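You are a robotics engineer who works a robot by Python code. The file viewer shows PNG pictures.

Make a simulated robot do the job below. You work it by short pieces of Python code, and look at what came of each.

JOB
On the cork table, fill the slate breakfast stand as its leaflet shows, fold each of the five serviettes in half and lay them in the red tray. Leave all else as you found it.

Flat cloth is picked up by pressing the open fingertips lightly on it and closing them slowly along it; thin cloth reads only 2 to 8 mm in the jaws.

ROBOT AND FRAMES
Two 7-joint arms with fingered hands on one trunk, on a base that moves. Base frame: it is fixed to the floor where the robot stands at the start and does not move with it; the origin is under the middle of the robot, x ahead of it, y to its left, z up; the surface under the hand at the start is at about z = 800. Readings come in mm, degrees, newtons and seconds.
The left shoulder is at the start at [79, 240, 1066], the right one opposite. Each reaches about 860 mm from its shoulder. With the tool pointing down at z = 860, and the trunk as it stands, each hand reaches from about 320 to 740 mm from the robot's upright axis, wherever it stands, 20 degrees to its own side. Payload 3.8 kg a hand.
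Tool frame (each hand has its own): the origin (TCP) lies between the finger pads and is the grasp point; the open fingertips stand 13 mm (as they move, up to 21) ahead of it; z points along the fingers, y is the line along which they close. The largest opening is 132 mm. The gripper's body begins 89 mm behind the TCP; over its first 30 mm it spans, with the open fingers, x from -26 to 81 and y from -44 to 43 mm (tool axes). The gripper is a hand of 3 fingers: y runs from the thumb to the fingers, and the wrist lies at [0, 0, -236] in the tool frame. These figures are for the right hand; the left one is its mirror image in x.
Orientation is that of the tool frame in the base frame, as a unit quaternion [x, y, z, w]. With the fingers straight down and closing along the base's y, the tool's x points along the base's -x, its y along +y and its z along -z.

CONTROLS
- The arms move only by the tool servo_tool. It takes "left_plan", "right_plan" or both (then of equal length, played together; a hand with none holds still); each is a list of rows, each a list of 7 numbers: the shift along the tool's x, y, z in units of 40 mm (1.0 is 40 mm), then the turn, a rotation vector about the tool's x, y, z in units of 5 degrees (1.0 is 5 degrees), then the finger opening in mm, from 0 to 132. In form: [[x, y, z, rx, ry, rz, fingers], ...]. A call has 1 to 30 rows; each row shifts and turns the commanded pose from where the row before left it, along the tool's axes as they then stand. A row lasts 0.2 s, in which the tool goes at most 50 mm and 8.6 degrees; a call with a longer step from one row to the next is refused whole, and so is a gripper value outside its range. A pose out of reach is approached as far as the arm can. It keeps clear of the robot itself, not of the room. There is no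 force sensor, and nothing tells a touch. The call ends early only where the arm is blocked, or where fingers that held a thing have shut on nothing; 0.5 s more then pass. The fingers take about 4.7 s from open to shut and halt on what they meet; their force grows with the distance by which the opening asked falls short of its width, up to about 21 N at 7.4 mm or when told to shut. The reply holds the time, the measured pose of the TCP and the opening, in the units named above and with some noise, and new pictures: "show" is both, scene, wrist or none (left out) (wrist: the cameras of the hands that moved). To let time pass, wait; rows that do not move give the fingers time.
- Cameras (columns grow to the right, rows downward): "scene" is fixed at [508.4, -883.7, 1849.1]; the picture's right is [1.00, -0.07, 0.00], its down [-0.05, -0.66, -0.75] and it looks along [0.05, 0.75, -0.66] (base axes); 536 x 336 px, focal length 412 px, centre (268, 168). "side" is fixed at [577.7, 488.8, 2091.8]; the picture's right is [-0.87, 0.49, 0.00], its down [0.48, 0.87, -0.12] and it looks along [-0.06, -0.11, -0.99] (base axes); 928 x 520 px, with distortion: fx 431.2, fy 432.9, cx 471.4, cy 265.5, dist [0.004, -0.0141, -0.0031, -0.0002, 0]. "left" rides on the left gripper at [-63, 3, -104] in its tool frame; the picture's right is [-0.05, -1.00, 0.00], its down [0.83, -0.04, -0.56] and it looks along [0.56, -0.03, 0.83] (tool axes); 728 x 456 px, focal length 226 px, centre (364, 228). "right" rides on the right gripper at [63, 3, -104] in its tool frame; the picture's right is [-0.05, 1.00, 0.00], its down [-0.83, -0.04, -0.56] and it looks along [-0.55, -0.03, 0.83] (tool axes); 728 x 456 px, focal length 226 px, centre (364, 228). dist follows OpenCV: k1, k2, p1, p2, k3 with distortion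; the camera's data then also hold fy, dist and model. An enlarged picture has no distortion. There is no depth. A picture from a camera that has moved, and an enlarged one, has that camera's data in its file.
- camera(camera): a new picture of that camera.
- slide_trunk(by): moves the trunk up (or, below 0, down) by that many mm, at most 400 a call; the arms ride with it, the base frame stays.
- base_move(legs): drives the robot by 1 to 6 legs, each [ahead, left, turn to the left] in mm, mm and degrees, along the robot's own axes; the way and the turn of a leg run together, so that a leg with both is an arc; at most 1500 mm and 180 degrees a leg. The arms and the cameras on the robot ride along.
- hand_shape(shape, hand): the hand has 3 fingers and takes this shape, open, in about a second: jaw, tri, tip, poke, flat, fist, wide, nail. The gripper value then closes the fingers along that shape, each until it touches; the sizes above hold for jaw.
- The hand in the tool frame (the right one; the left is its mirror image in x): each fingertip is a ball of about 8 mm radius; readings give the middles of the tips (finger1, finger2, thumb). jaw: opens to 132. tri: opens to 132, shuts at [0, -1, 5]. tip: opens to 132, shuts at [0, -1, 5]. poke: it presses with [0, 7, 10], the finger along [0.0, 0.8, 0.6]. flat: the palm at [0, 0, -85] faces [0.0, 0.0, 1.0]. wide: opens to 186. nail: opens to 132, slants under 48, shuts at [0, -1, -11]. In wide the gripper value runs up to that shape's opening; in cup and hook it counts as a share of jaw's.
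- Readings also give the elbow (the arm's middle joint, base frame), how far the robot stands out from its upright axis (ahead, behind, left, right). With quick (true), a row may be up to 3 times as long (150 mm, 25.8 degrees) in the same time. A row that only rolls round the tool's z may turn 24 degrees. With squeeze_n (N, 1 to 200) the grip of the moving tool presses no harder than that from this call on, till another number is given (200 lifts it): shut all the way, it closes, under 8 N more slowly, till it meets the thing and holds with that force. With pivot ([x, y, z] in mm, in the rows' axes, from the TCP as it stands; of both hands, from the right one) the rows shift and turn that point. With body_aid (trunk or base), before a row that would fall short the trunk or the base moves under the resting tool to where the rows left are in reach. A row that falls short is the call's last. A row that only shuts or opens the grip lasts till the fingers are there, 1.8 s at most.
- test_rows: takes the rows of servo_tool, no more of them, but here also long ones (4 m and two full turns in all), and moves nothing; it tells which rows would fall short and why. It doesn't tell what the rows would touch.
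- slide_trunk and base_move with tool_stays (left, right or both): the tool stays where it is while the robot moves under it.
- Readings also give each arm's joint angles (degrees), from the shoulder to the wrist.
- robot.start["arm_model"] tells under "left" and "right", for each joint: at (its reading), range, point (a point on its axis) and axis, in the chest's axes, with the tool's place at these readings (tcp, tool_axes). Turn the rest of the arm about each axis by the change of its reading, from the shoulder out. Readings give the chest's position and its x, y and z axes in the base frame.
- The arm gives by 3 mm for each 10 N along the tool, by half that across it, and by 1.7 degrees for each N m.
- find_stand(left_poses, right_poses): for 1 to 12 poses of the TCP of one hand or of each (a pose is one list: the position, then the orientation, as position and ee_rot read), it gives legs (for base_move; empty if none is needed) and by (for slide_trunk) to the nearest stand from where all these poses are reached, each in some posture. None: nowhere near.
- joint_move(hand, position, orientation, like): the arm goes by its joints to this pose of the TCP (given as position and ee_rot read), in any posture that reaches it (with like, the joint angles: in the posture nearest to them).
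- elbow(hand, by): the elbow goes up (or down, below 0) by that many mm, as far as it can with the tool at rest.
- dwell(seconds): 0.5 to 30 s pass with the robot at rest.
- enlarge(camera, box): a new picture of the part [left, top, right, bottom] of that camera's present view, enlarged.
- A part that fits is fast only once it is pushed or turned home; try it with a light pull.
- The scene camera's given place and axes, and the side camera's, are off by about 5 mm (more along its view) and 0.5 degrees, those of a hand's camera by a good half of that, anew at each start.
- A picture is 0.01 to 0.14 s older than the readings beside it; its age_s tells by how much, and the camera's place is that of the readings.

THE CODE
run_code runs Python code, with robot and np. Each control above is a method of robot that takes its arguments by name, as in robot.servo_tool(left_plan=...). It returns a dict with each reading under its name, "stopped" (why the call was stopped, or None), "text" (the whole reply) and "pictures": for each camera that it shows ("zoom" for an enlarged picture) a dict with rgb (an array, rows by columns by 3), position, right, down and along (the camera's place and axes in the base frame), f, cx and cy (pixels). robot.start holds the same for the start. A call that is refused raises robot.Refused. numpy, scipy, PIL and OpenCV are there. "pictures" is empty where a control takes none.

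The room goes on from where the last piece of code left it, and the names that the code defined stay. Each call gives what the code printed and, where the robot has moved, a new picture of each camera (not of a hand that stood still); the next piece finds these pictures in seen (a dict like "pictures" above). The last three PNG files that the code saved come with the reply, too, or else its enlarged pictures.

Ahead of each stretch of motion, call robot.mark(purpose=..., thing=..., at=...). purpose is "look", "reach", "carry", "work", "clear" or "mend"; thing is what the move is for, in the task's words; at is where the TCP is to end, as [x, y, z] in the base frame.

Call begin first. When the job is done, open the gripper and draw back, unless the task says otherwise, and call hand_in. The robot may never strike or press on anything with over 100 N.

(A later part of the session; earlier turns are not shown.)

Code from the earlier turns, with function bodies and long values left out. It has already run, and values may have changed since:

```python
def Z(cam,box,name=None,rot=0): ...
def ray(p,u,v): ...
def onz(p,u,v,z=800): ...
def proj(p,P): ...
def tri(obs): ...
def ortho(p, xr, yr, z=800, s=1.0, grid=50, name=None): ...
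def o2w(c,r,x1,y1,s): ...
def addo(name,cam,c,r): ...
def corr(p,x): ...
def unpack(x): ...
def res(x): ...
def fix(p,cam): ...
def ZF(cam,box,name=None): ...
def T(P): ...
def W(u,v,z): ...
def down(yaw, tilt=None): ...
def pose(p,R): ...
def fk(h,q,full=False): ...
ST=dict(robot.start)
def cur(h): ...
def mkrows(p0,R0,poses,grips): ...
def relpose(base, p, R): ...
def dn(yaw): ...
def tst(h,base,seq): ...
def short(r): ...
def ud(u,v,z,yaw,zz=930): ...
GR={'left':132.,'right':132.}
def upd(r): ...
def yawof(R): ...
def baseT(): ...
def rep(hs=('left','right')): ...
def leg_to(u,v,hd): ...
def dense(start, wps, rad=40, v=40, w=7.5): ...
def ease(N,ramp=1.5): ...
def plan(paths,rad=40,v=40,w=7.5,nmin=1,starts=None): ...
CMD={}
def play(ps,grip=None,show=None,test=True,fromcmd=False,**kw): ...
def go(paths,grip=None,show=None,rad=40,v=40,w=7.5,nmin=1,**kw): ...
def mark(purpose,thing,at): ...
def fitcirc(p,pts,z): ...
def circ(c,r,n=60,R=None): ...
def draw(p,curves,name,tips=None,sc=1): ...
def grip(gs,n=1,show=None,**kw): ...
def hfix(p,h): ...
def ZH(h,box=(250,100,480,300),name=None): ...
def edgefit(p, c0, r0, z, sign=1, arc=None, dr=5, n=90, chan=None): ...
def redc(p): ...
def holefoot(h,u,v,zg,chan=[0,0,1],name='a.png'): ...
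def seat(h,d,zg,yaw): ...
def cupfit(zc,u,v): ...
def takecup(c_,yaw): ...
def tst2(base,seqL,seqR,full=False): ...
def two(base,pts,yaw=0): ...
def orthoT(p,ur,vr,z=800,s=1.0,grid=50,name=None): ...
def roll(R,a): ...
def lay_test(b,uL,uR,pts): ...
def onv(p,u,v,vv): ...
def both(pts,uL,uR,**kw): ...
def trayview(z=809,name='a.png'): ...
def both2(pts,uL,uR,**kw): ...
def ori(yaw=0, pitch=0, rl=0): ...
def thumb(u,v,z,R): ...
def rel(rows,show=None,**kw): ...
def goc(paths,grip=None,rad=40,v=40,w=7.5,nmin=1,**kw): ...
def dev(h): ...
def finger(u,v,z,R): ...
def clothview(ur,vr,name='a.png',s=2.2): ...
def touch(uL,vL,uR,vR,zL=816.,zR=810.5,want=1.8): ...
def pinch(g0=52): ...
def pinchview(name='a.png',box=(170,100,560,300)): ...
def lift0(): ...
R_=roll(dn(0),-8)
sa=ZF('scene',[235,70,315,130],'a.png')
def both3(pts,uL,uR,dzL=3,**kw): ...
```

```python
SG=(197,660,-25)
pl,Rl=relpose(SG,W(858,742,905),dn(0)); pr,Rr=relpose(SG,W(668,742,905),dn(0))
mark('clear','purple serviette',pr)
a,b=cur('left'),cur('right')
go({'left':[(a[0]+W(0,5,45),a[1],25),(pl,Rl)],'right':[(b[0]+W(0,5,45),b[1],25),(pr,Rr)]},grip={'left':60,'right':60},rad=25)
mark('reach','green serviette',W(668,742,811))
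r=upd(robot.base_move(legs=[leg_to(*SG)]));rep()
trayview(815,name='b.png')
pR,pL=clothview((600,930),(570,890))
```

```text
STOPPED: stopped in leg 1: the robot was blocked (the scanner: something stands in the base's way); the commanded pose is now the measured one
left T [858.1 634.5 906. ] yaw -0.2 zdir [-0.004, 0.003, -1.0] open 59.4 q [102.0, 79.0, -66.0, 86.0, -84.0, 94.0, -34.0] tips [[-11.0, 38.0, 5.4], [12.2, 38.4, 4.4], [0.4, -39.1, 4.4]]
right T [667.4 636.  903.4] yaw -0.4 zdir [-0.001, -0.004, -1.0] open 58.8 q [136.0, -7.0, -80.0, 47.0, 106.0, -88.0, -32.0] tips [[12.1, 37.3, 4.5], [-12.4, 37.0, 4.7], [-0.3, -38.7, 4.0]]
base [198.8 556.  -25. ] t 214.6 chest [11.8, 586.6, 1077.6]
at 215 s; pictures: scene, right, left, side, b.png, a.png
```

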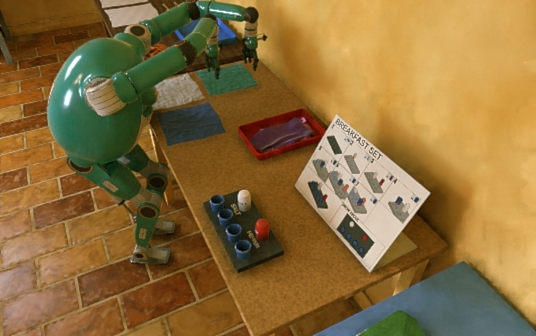

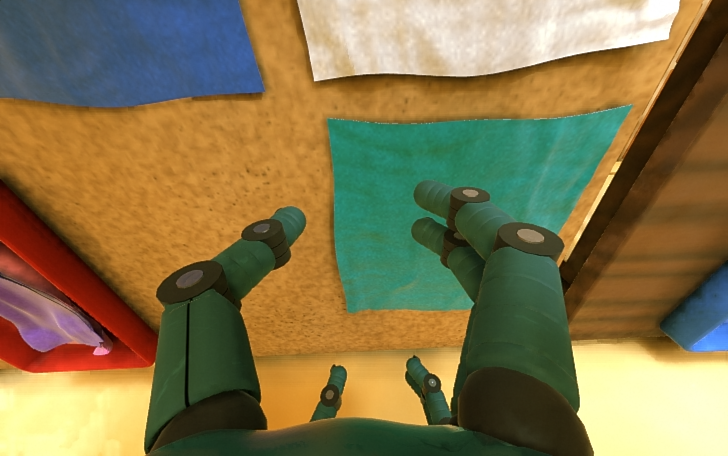

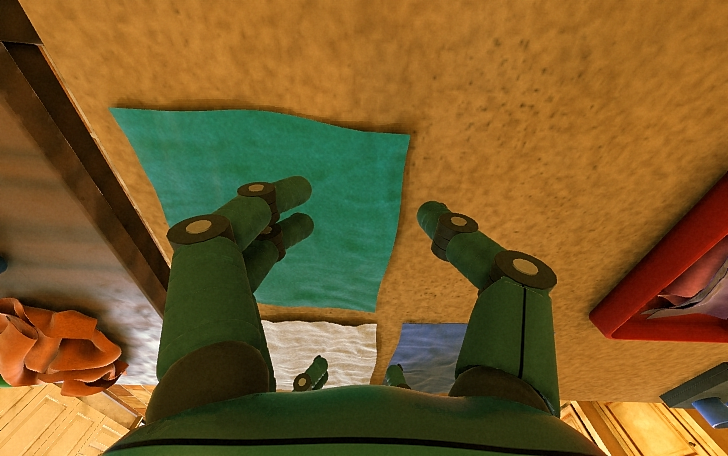

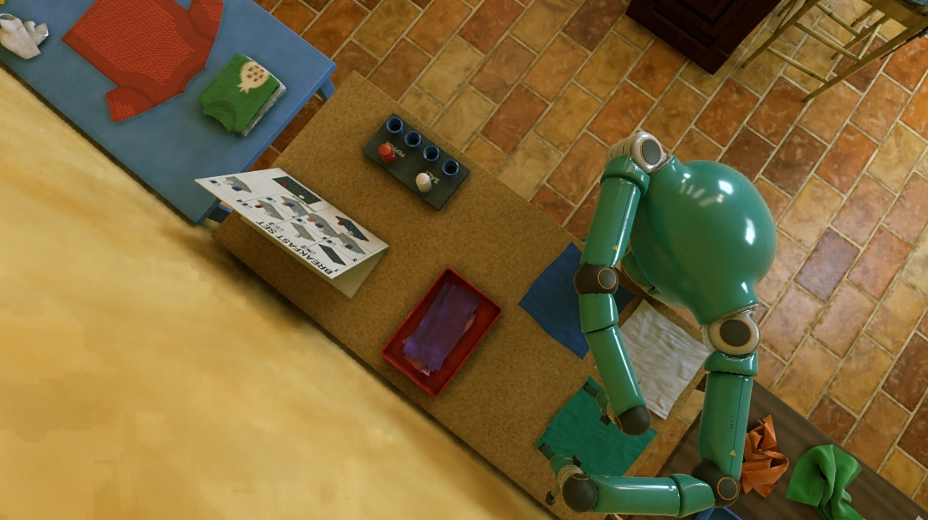

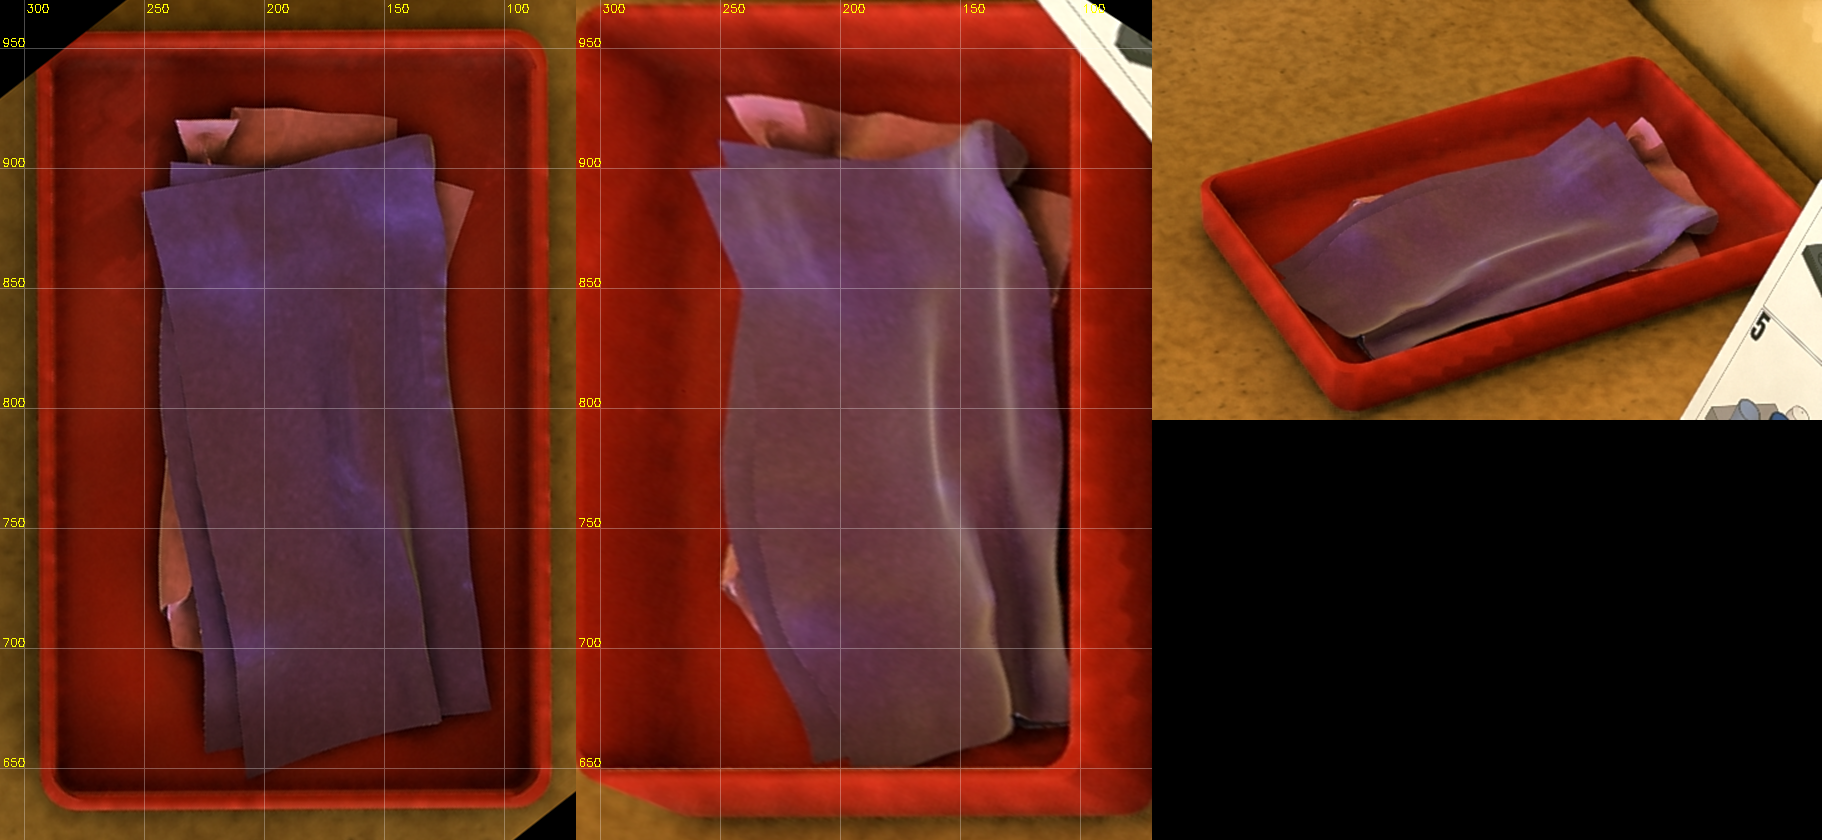

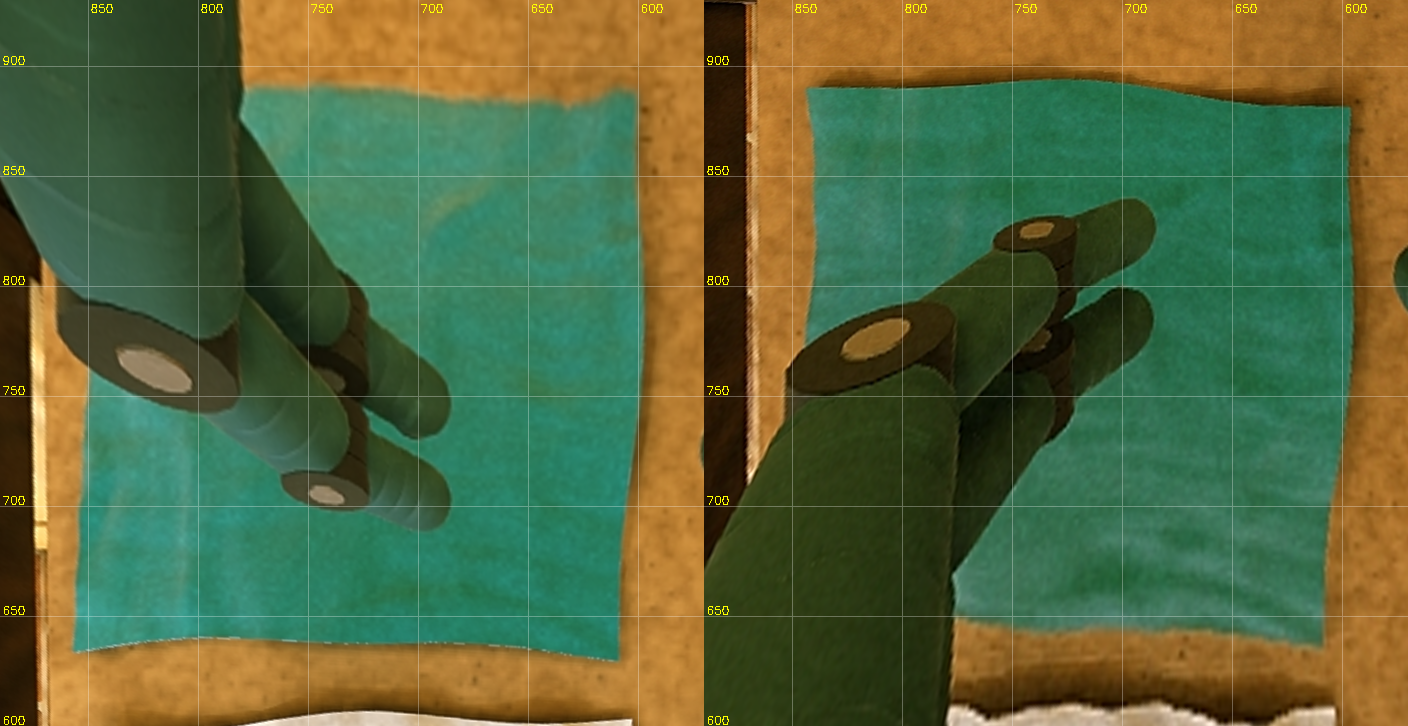

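```python
r=robot.find_stand(left_poses=[pose(W(863,737,814),dn(0))],right_poses=[pose(W(669,749,810),dn(0))]);print(r['text'])
for b in [(199,556,-25),(199,556,-12),(199,556,-7),(199,556,-2)]:
    print(b,tst2(b,[(W(863,737,z),dn(0)) for z in (900,814,930)],[(W(669,749,z),dn(0)) for z in (900,810,930)]))
```

```text
legs: None
by: None
(199, 556, -25) right hand would fall short: row 1, 2, 3 (row 1: joint 2 at its end (1 is at the shoulder); short by 61.0 mm and 0.0 degrees; no clear posture reaches the last pose from here; it does with the base 71.0 mm ahead and 71.0 to the left; it does with the tool turn
(199, 556, -12) every row is in reach
(199, 556, -7) every row is in reach
(199, 556, -2) every row is in reach
at 215 s; pictures: scene, side
```

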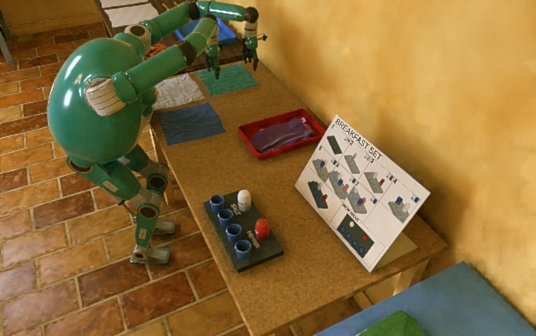

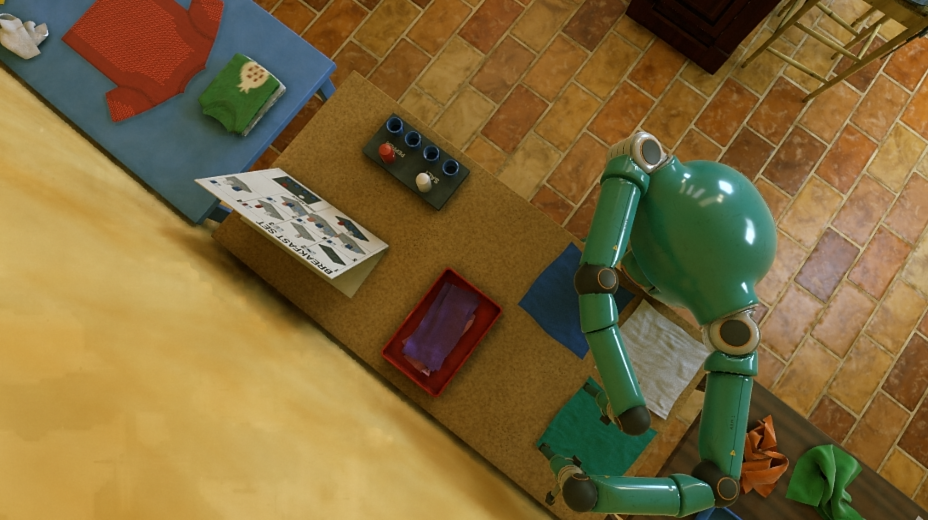

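```python
mark('reach','green serviette',W(669,749,811))
r=upd(robot.base_move(legs=[leg_to(197,548,-9)]));rep()
pR,pL=clothview((600,930),(570,890))
```

```text
left T [808.8 804.9 905.8] yaw 15.7 zdir [-0.004, 0.002, -1.0] open 59.4 q [102.0, 79.0, -66.0, 86.0, -84.0, 94.0, -34.0] tips [[-11.0, 38.0, 5.4], [12.2, 38.4, 4.4], [0.4, -39.1, 4.4]]
right T [624.9 753.5 903.5] yaw 15.7 zdir [0.002, -0.004, -1.0] open 58.8 q [136.0, -7.0, -80.0, 47.0, 106.0, -88.0, -32.0] tips [[12.1, 37.3, 4.5], [-12.4, 37.0, 4.7], [-0.3, -38.7, 4.0]]
base [195.4 548.4  -9.2] t 216.0 chest [12.3, 589.3, 1077.7]
at 216 s; pictures: scene, right, left, side, a.png
```

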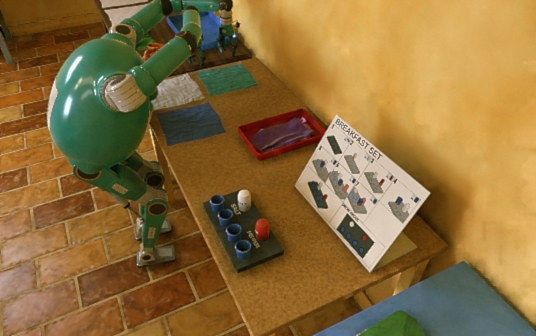

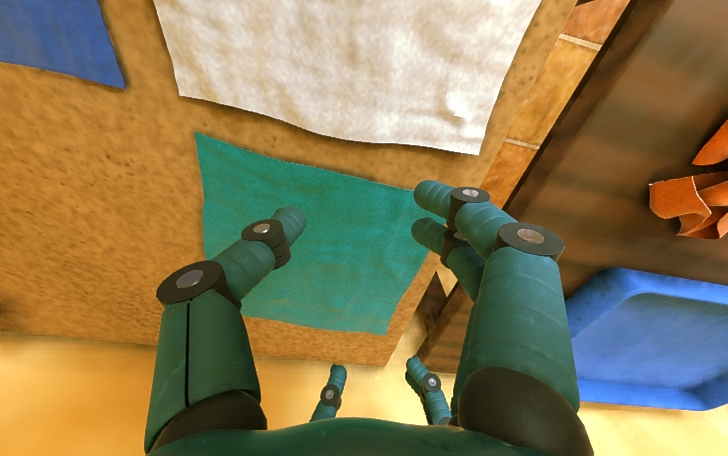

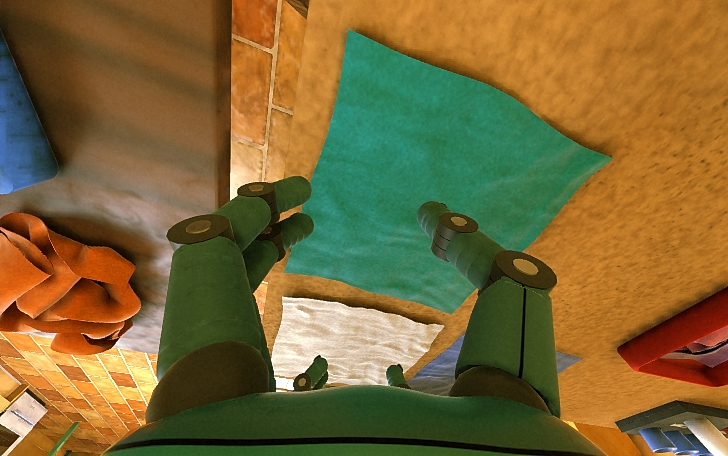

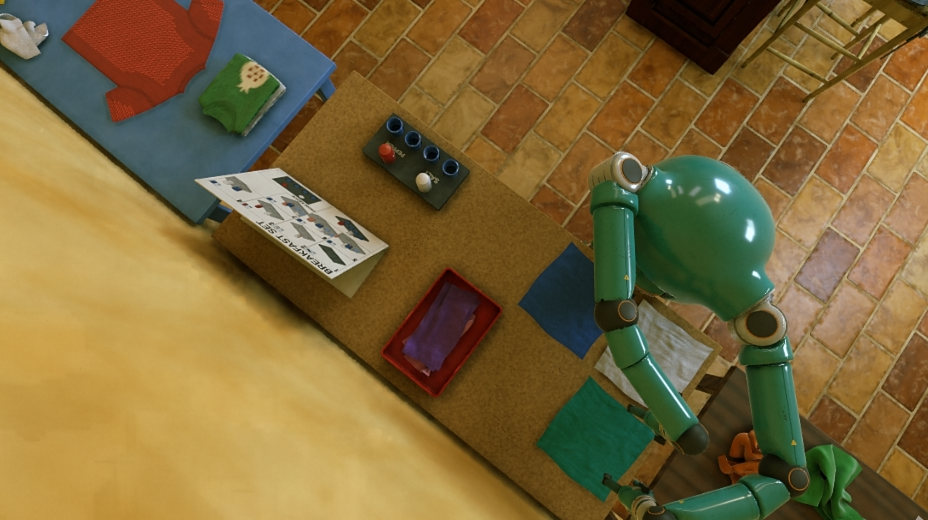

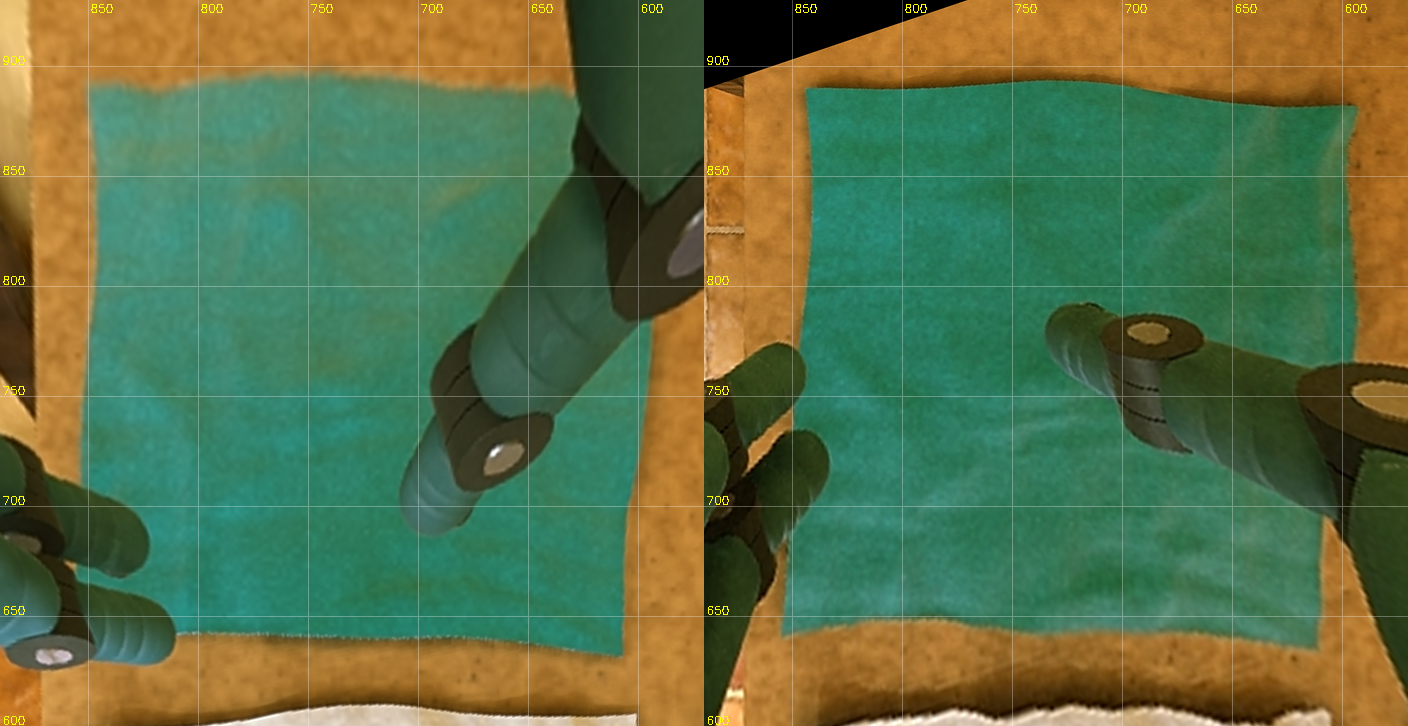

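```python
def touch(uL,vL,uR,vR,yaw=0,zL=813.8,zR=808.6,want=3.0):
    RL,RR=roll(dn(yaw),-0.9),roll(dn(yaw),-0.6);gl,gr=W(uL,vL,zL),W(uR,vR,zR)
    go({'left':[(gl+[0,0,45],RL,30),(gl+[0,0,14],RL,20),(gl,RL,6)],'right':[(gr+[0,0,45],RR,30),(gr+[0,0,14],RR,20),(gr,RR,6)]},rad=15)
    for it in range(2):
        d={h:dev(h)[2] for h in('left','right')};print('press',d,[cur(h)[0][2] for h in d])
        c={h:want-x for h,x in d.items()}
        if all(abs(x)<0.9 for x in c.values()): break
        rel({h:[[0,0,c[h],0,0,0,GR[h]]] for h in c})
def half():
    gs=[56,52,48,44,40,36,32,28]
    rel({h:[[0,0,0.0,-0.04,0,0,g] for g in gs] for h in('left','right')},squeeze_n=20);rep()
touch(863,737,671,748,-3)
mark('work','green serviette',W(671,748,810))
half();pinchview();_=clothview((600,930),(570,890),'b.png')
```

```text
press {'left': np.float64(3.0), 'right': np.float64(3.199999999999932)} [np.float64(816.8), np.float64(811.8)]
left T [862.7 737.8 814.6] yaw -2.8 zdir [0.004, 0.018, -1.0] open 19.2 q [99.0, 61.0, -69.0, 69.0, -92.0, 87.0, -53.0] tips [[-11.8, 14.2, 3.3], [11.9, 13.1, 2.0], [-0.1, -11.3, 1.5]]
right T [670.9 749.4 809.6] yaw -2.9 zdir [0.002, 0.016, -1.0] open 22.0 q [126.0, -16.0, -84.0, 28.0, 100.0, -82.0, -26.0] tips [[12.3, 14.9, 3.1], [-12.0, 14.2, 3.0], [-0.6, -14.5, 0.9]]
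base [195.4 548.5  -9.2] t 222.5 chest [11.5, 589.4, 1077.5]
at 223 s; pictures: scene, right, left, side, a.png, b.png
```

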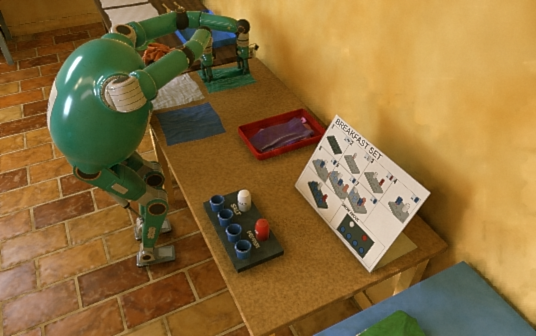

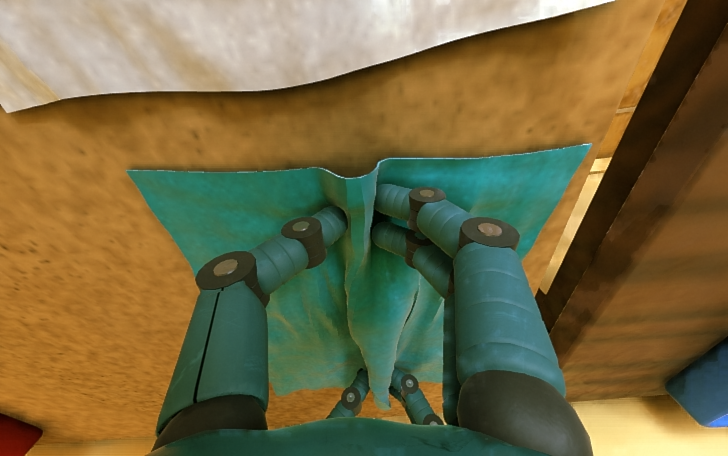

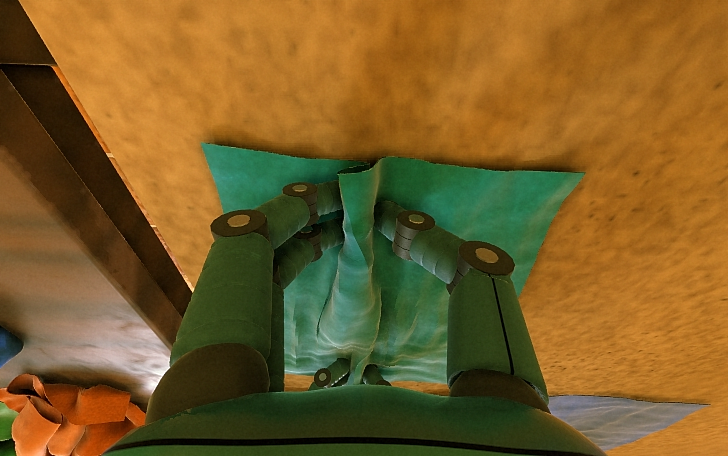

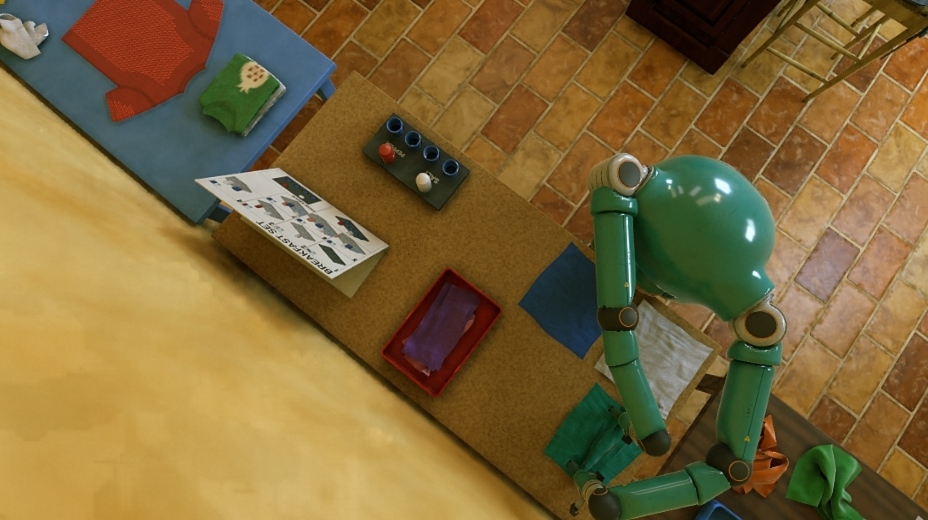

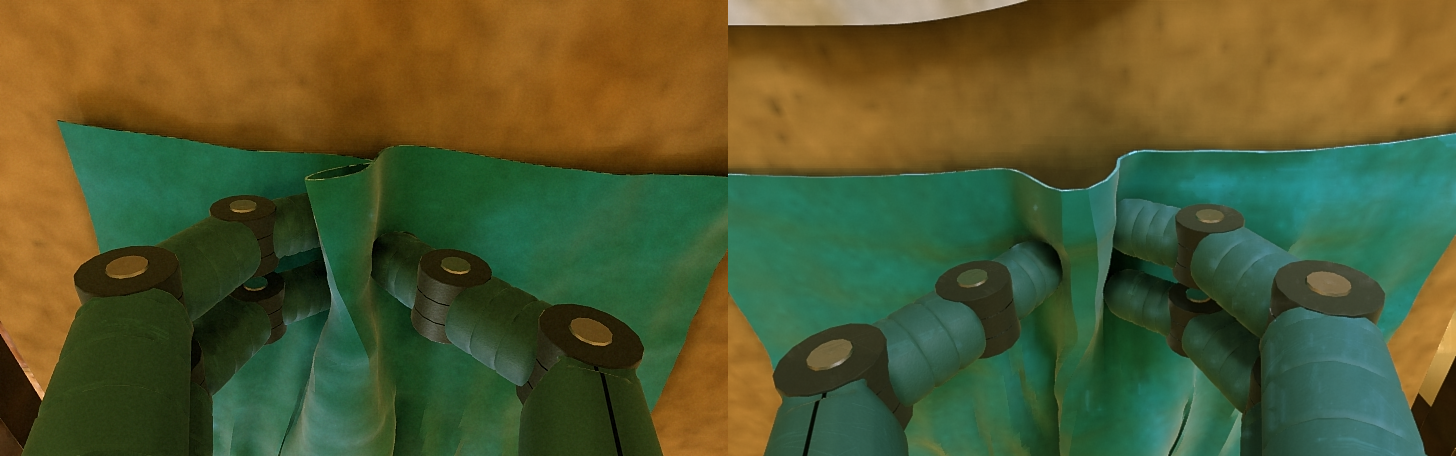

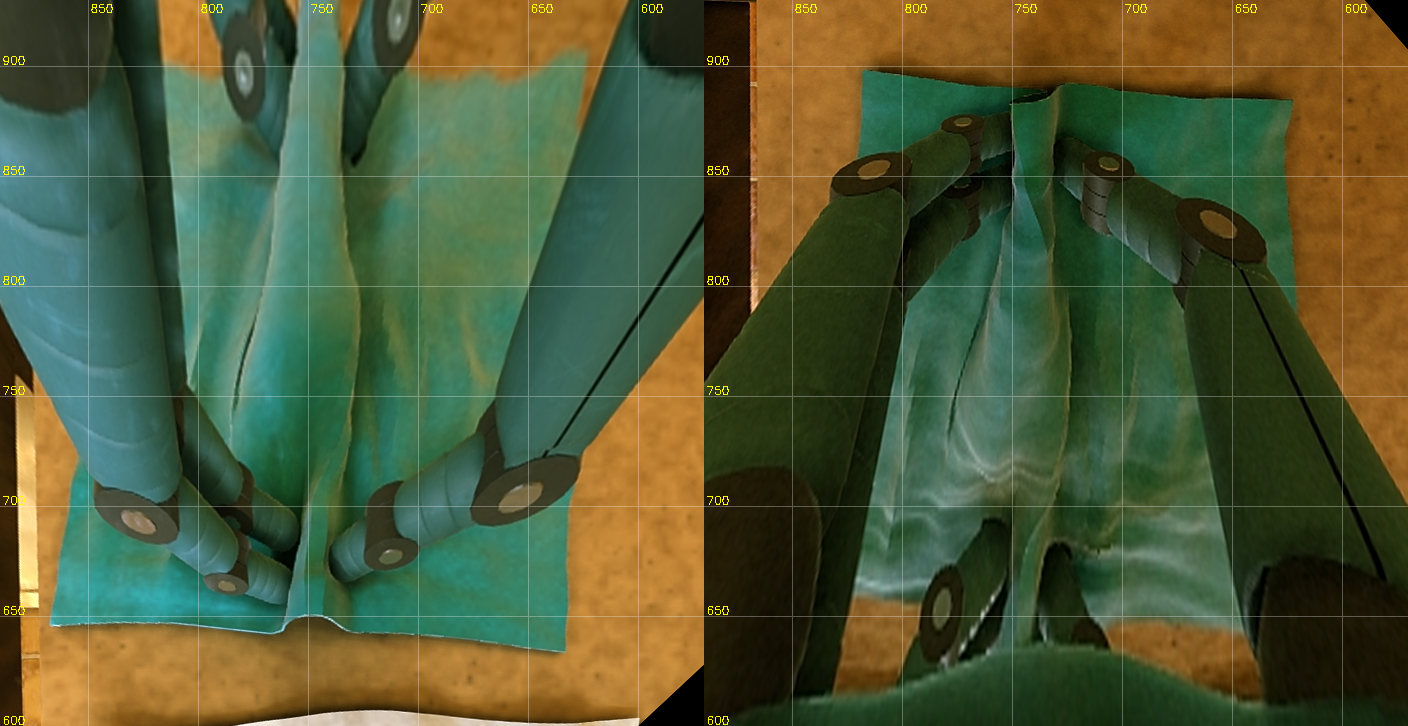

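```python
mark('mend','green serviette',W(671,750,810))
R_=roll(dn(-3),0.5);g=W(671,768,808.8);p0,R0=CMD['right']
ps=plan({'right':[(p0+[0,0,12],R0,5),(g+[0,0,13],R_,4),(g,R_,4)]},rad=4,nmin=12,starts={'right':CMD['right']})
ps['left']=[CMD['left']]*len(ps['right'])
play(ps,{'left':[14,9,4,0],'right':[28,28,56]},fromcmd=True,test=False)
print(dev('right'));rep()
gs=[52,48,44,40,36,32,28]
rel({'right':[[0,-1.6,0.0,0,0,0,g] for g in gs]});rep(['right'])
pinchview();_=clothview((600,930),(570,890),'b.png')
```

```text
[-3.3 -7.9 13.5]
left T [862.8 737.3 815.2] yaw -2.8 zdir [0.004, 0.018, -1.0] open 5.6 q [100.0, 61.0, -69.0, 69.0, -92.0, 87.0, -53.0] tips [[-11.5, 6.8, 2.9], [11.3, 7.2, 2.6], [0.3, -3.7, 0.5]]
right T [667.7 760.1 822.3] yaw -3.0 zdir [0.003, 0.003, -1.0] open 55.2 q [133.0, -24.0, -108.0, 14.0, 129.0, -82.0, -34.0] tips [[12.5, 35.2, 4.5], [-12.3, 36.0, 5.4], [0.3, -36.1, 4.0]]
base [195.3 548.4  -9.2] t 224.6 chest [12.0, 589.3, 1076.8]
right T [667.2 749.2 821.9] yaw -3.0 zdir [0.003, 0.003, -1.0] open 27.6 q [136.0, -16.0, -107.0, 30.0, 128.0, -77.0, -28.0] tips [[12.2, 19.9, 4.2], [-12.0, 18.6, 3.7], [-0.3, -17.7, 2.0]]
base [195.3 548.4  -9.2] t 226.4 chest [11.9, 589.2, 1076.8]
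at 226 s; pictures: scene, right, left, side, a.png, b.png
```

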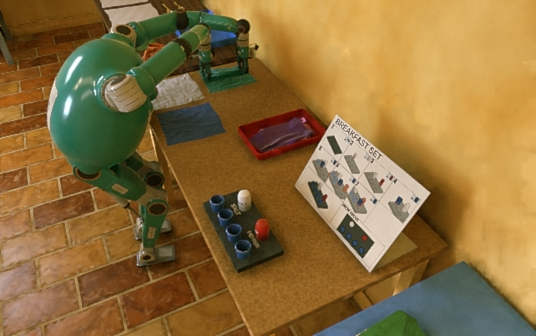

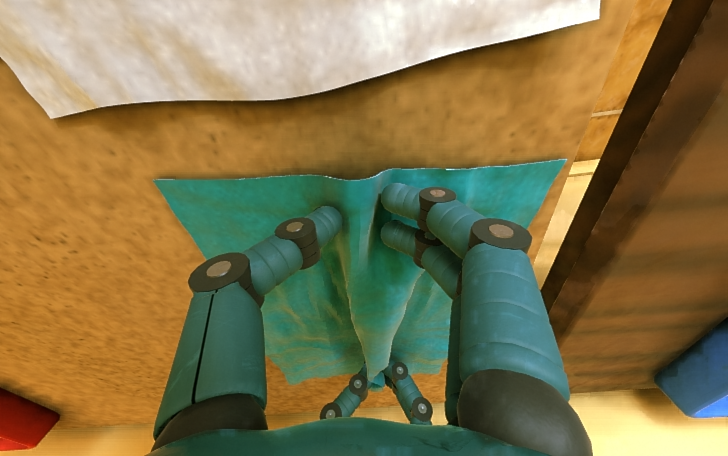

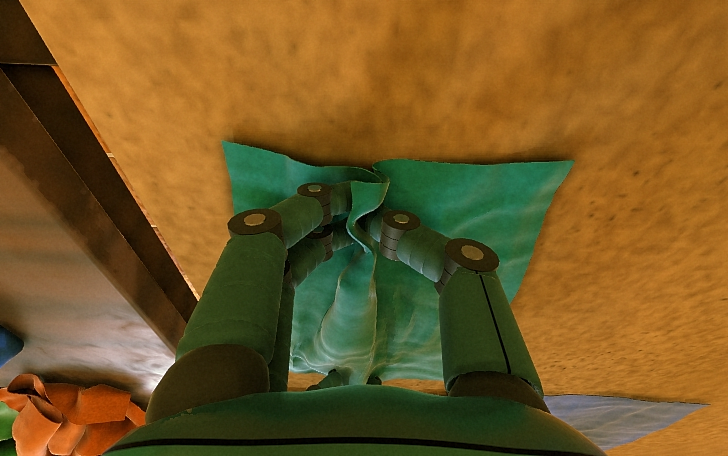

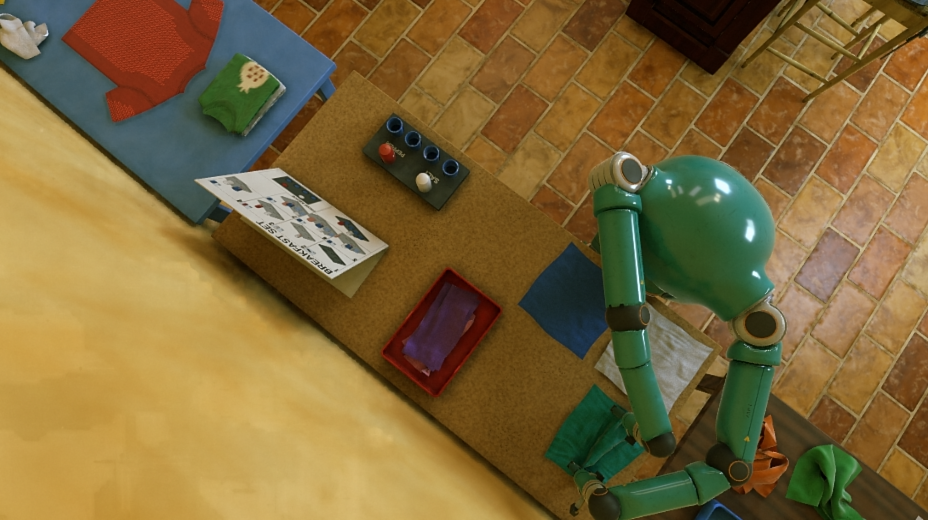

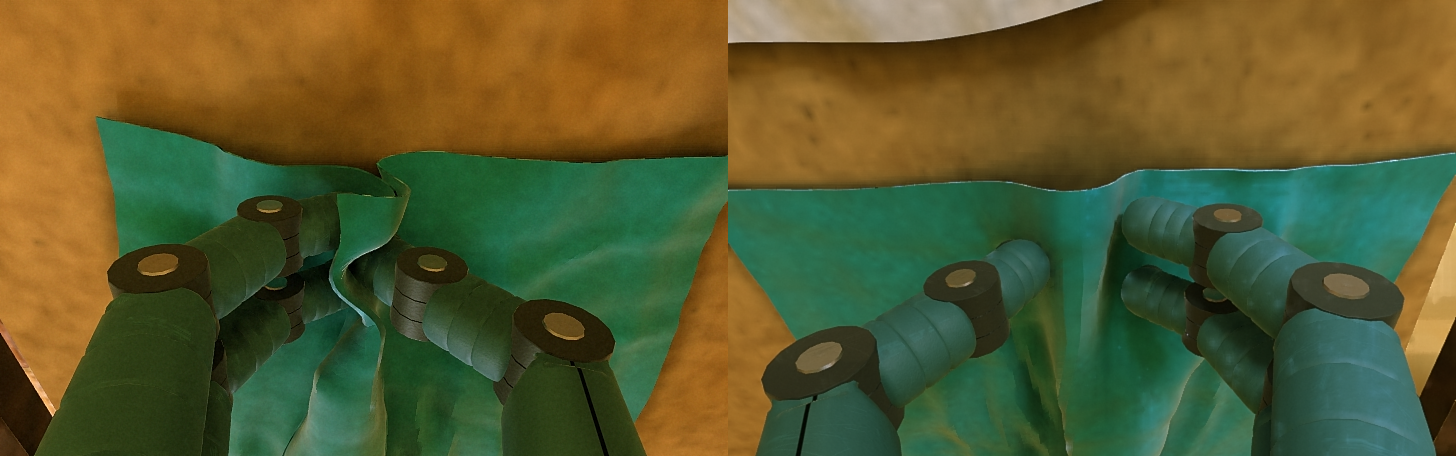

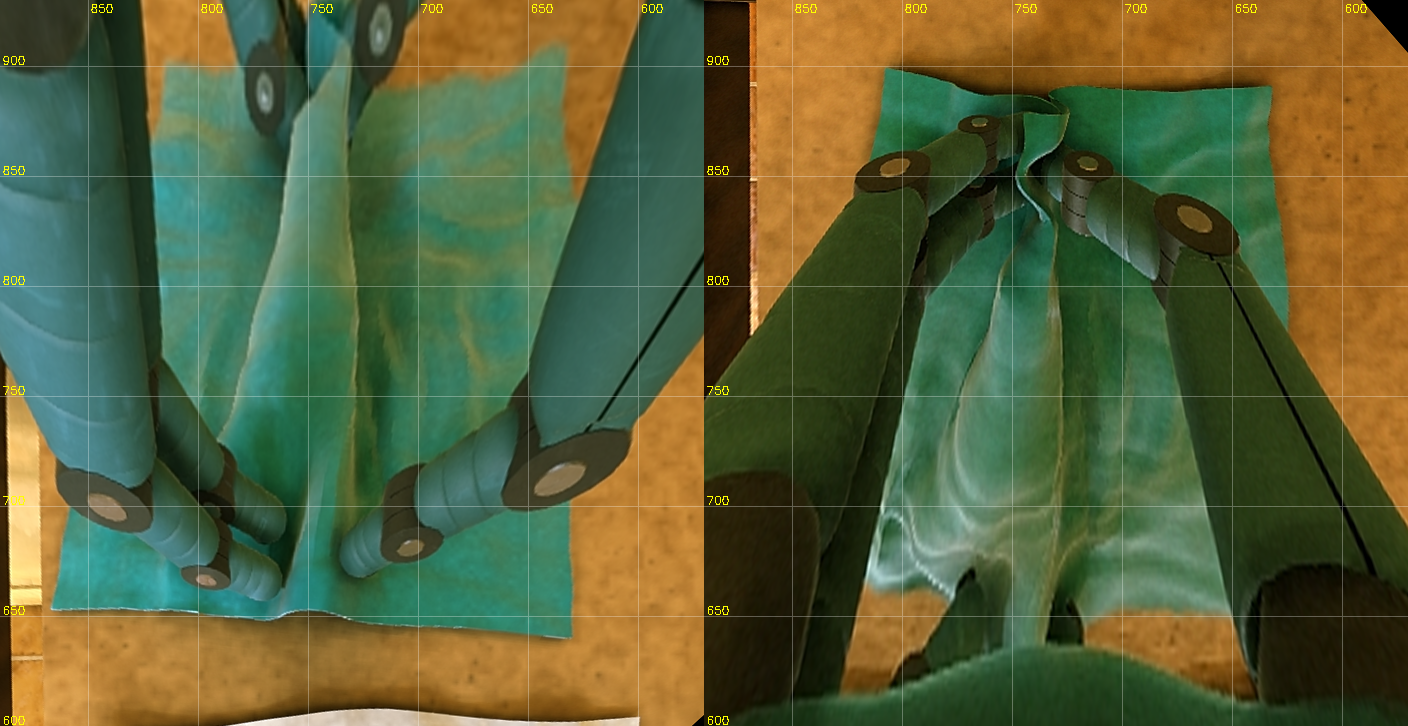

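```python
r=upd(robot.base_move(legs=[[0,0,7]],tool_stays='both'));rep()
CMD['right']=cur('right');CMD['left']=cur('left')
R_=roll(dn(-3),0.8);g=W(676,762,808.8)
go({'right':[(g+[0,0,17],R_,4),(g,R_,4)]},grip={'right':60},rad=4,nmin=8)
print(dev('right'));rep(['right'])
assert abs(dev('right')[2]-3)<1.5
gs=[56,52,48,44,40,36,32,28]
rel({'right':[[0,-1.2,0.0,0,0,0,g] for g in gs]});rep(['right'])
pinchview();_=clothview((600,930),(570,890),'b.png')
```

```text
left T [862.5 737.5 815.3] yaw -2.9 zdir [0.0, 0.018, -1.0] open 4.8 q [104.0, 48.0, -70.0, 57.0, -93.0, 89.0, -59.0] tips [[-11.5, 6.8, 2.9], [11.3, 7.2, 2.6], [0.3, -3.7, 0.5]]
right T [667.7 749.1 821.9] yaw -2.8 zdir [0.005, 0.005, -1.0] open 27.2 q [136.0, -2.0, -108.0, 49.0, 126.0, -70.0, -19.0] tips [[12.4, 22.5, 5.0], [-12.4, 22.5, 4.6], [0.7, -22.7, 4.9]]
base [197.9 543.8  -2.1] t 228.0 chest [10.6, 594.3, 1077.2]
[-0.   0.8  2.3]
right T [676.  762.8 811.1] yaw -2.7 zdir [-0.003, -0.003, -1.0] open 59.0 q [133.0, -8.0, -107.0, 36.0, 125.0, -75.0, -24.0] tips [[11.8, 36.9, 4.6], [-12.0, 36.6, 4.3], [-0.2, -38.8, 3.7]]
base [197.9 543.8  -2.1] t 230.5 chest [10.5, 594.0, 1077.3]
right T [676.  751.9 808.7] yaw -2.8 zdir [-0.002, -0.008, -1.0] open 19.4 q [133.0, -5.0, -107.0, 42.0, 125.0, -73.0, -22.0] tips [[12.4, 10.0, 1.9], [-11.1, 10.9, 2.4], [-0.1, -10.0, 0.1]]
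base [197.9 543.7  -2.1] t 232.6 chest [10.8, 594.3, 1077.2]
at 233 s; pictures: scene, right, side, a.png, b.png
```

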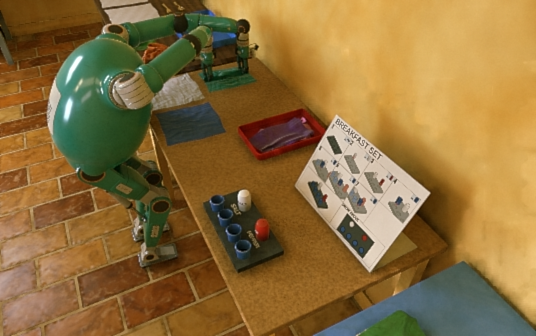

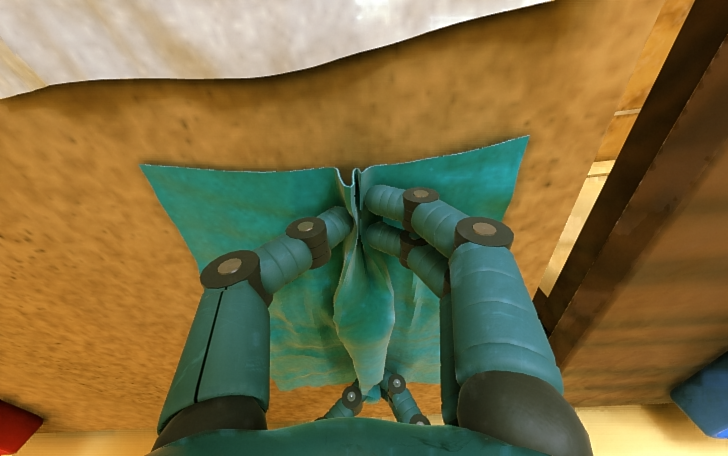

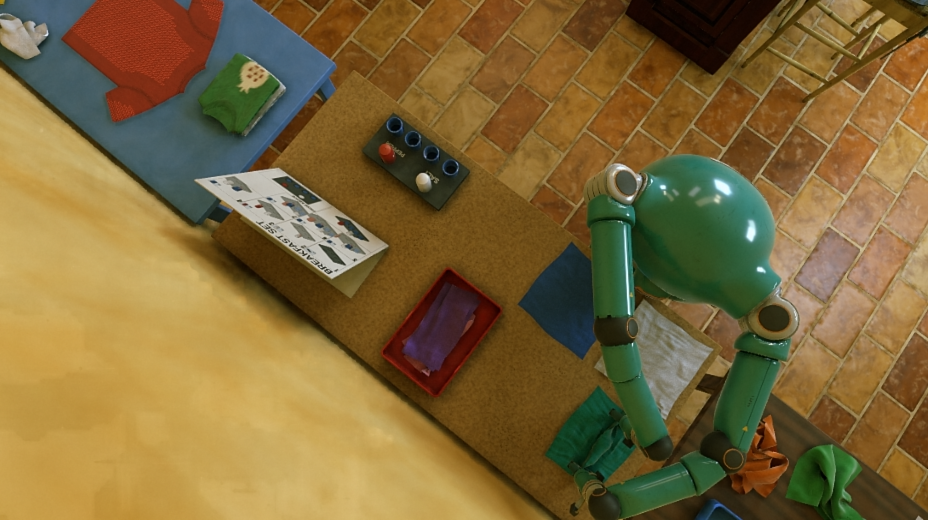

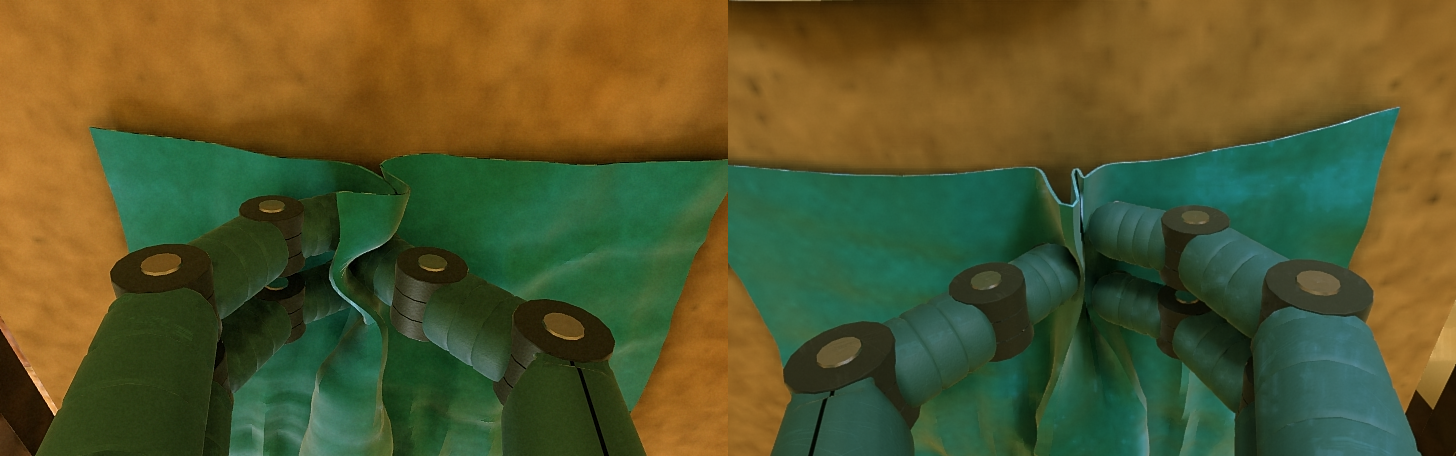

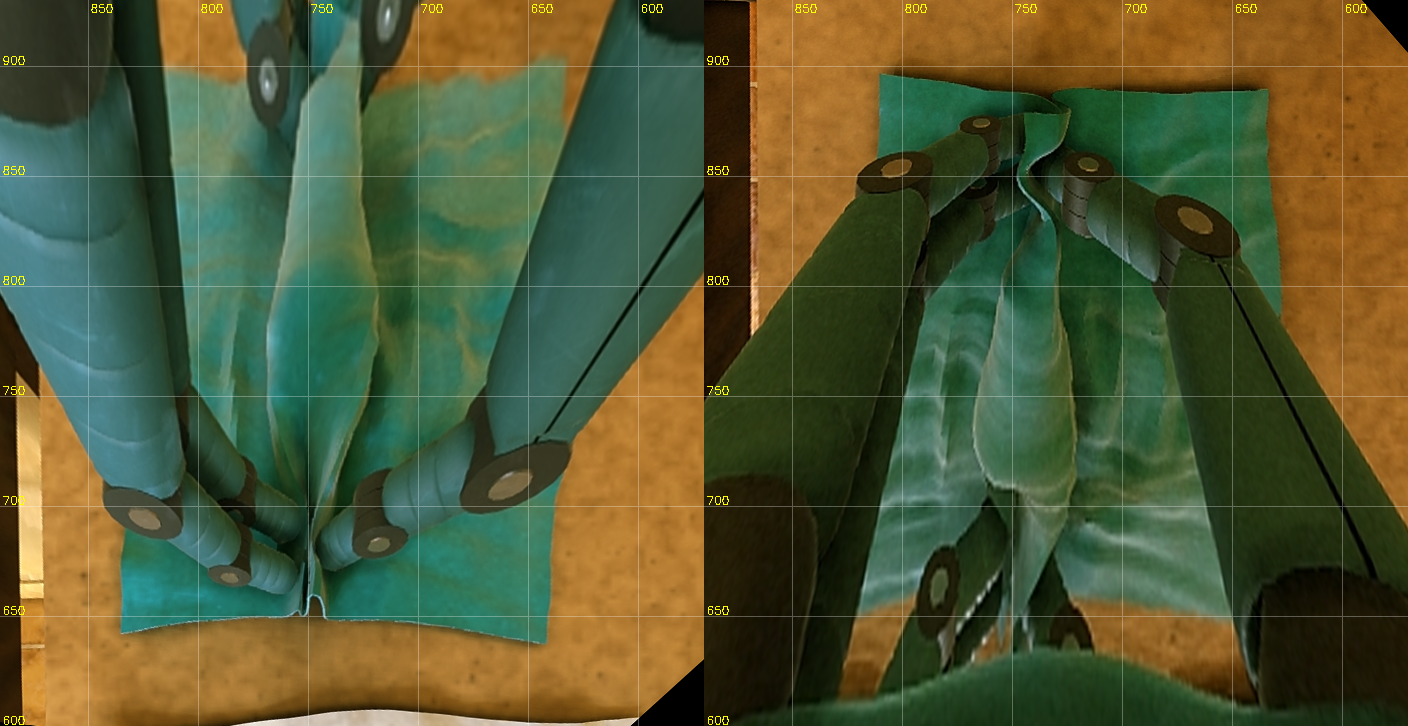

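```python
mark('work','green serviette',W(676,750,945))
rel({'right':[[0,0,0,0,0,0,g] for g in (14,9,4,0)]});print(ST['right_opening'],ST['right_fingertips'])
lift0();pinchview()
```

```text
6.2 [[11.8, 6.5, 2.9], [-12.1, 7.5, 3.2], [-0.8, -6.1, 1.1]]
open 4.8 4.8 [[-11.5, 6.8, 2.9], [11.6, 7.0, 2.9], [0.3, -3.7, 0.5]] [[11.3, 5.8, 4.1], [-12.4, 5.8, 4.7], [-0.8, -6.1, 1.1]]
at 235 s; pictures: scene, right, left, side, a.png
```

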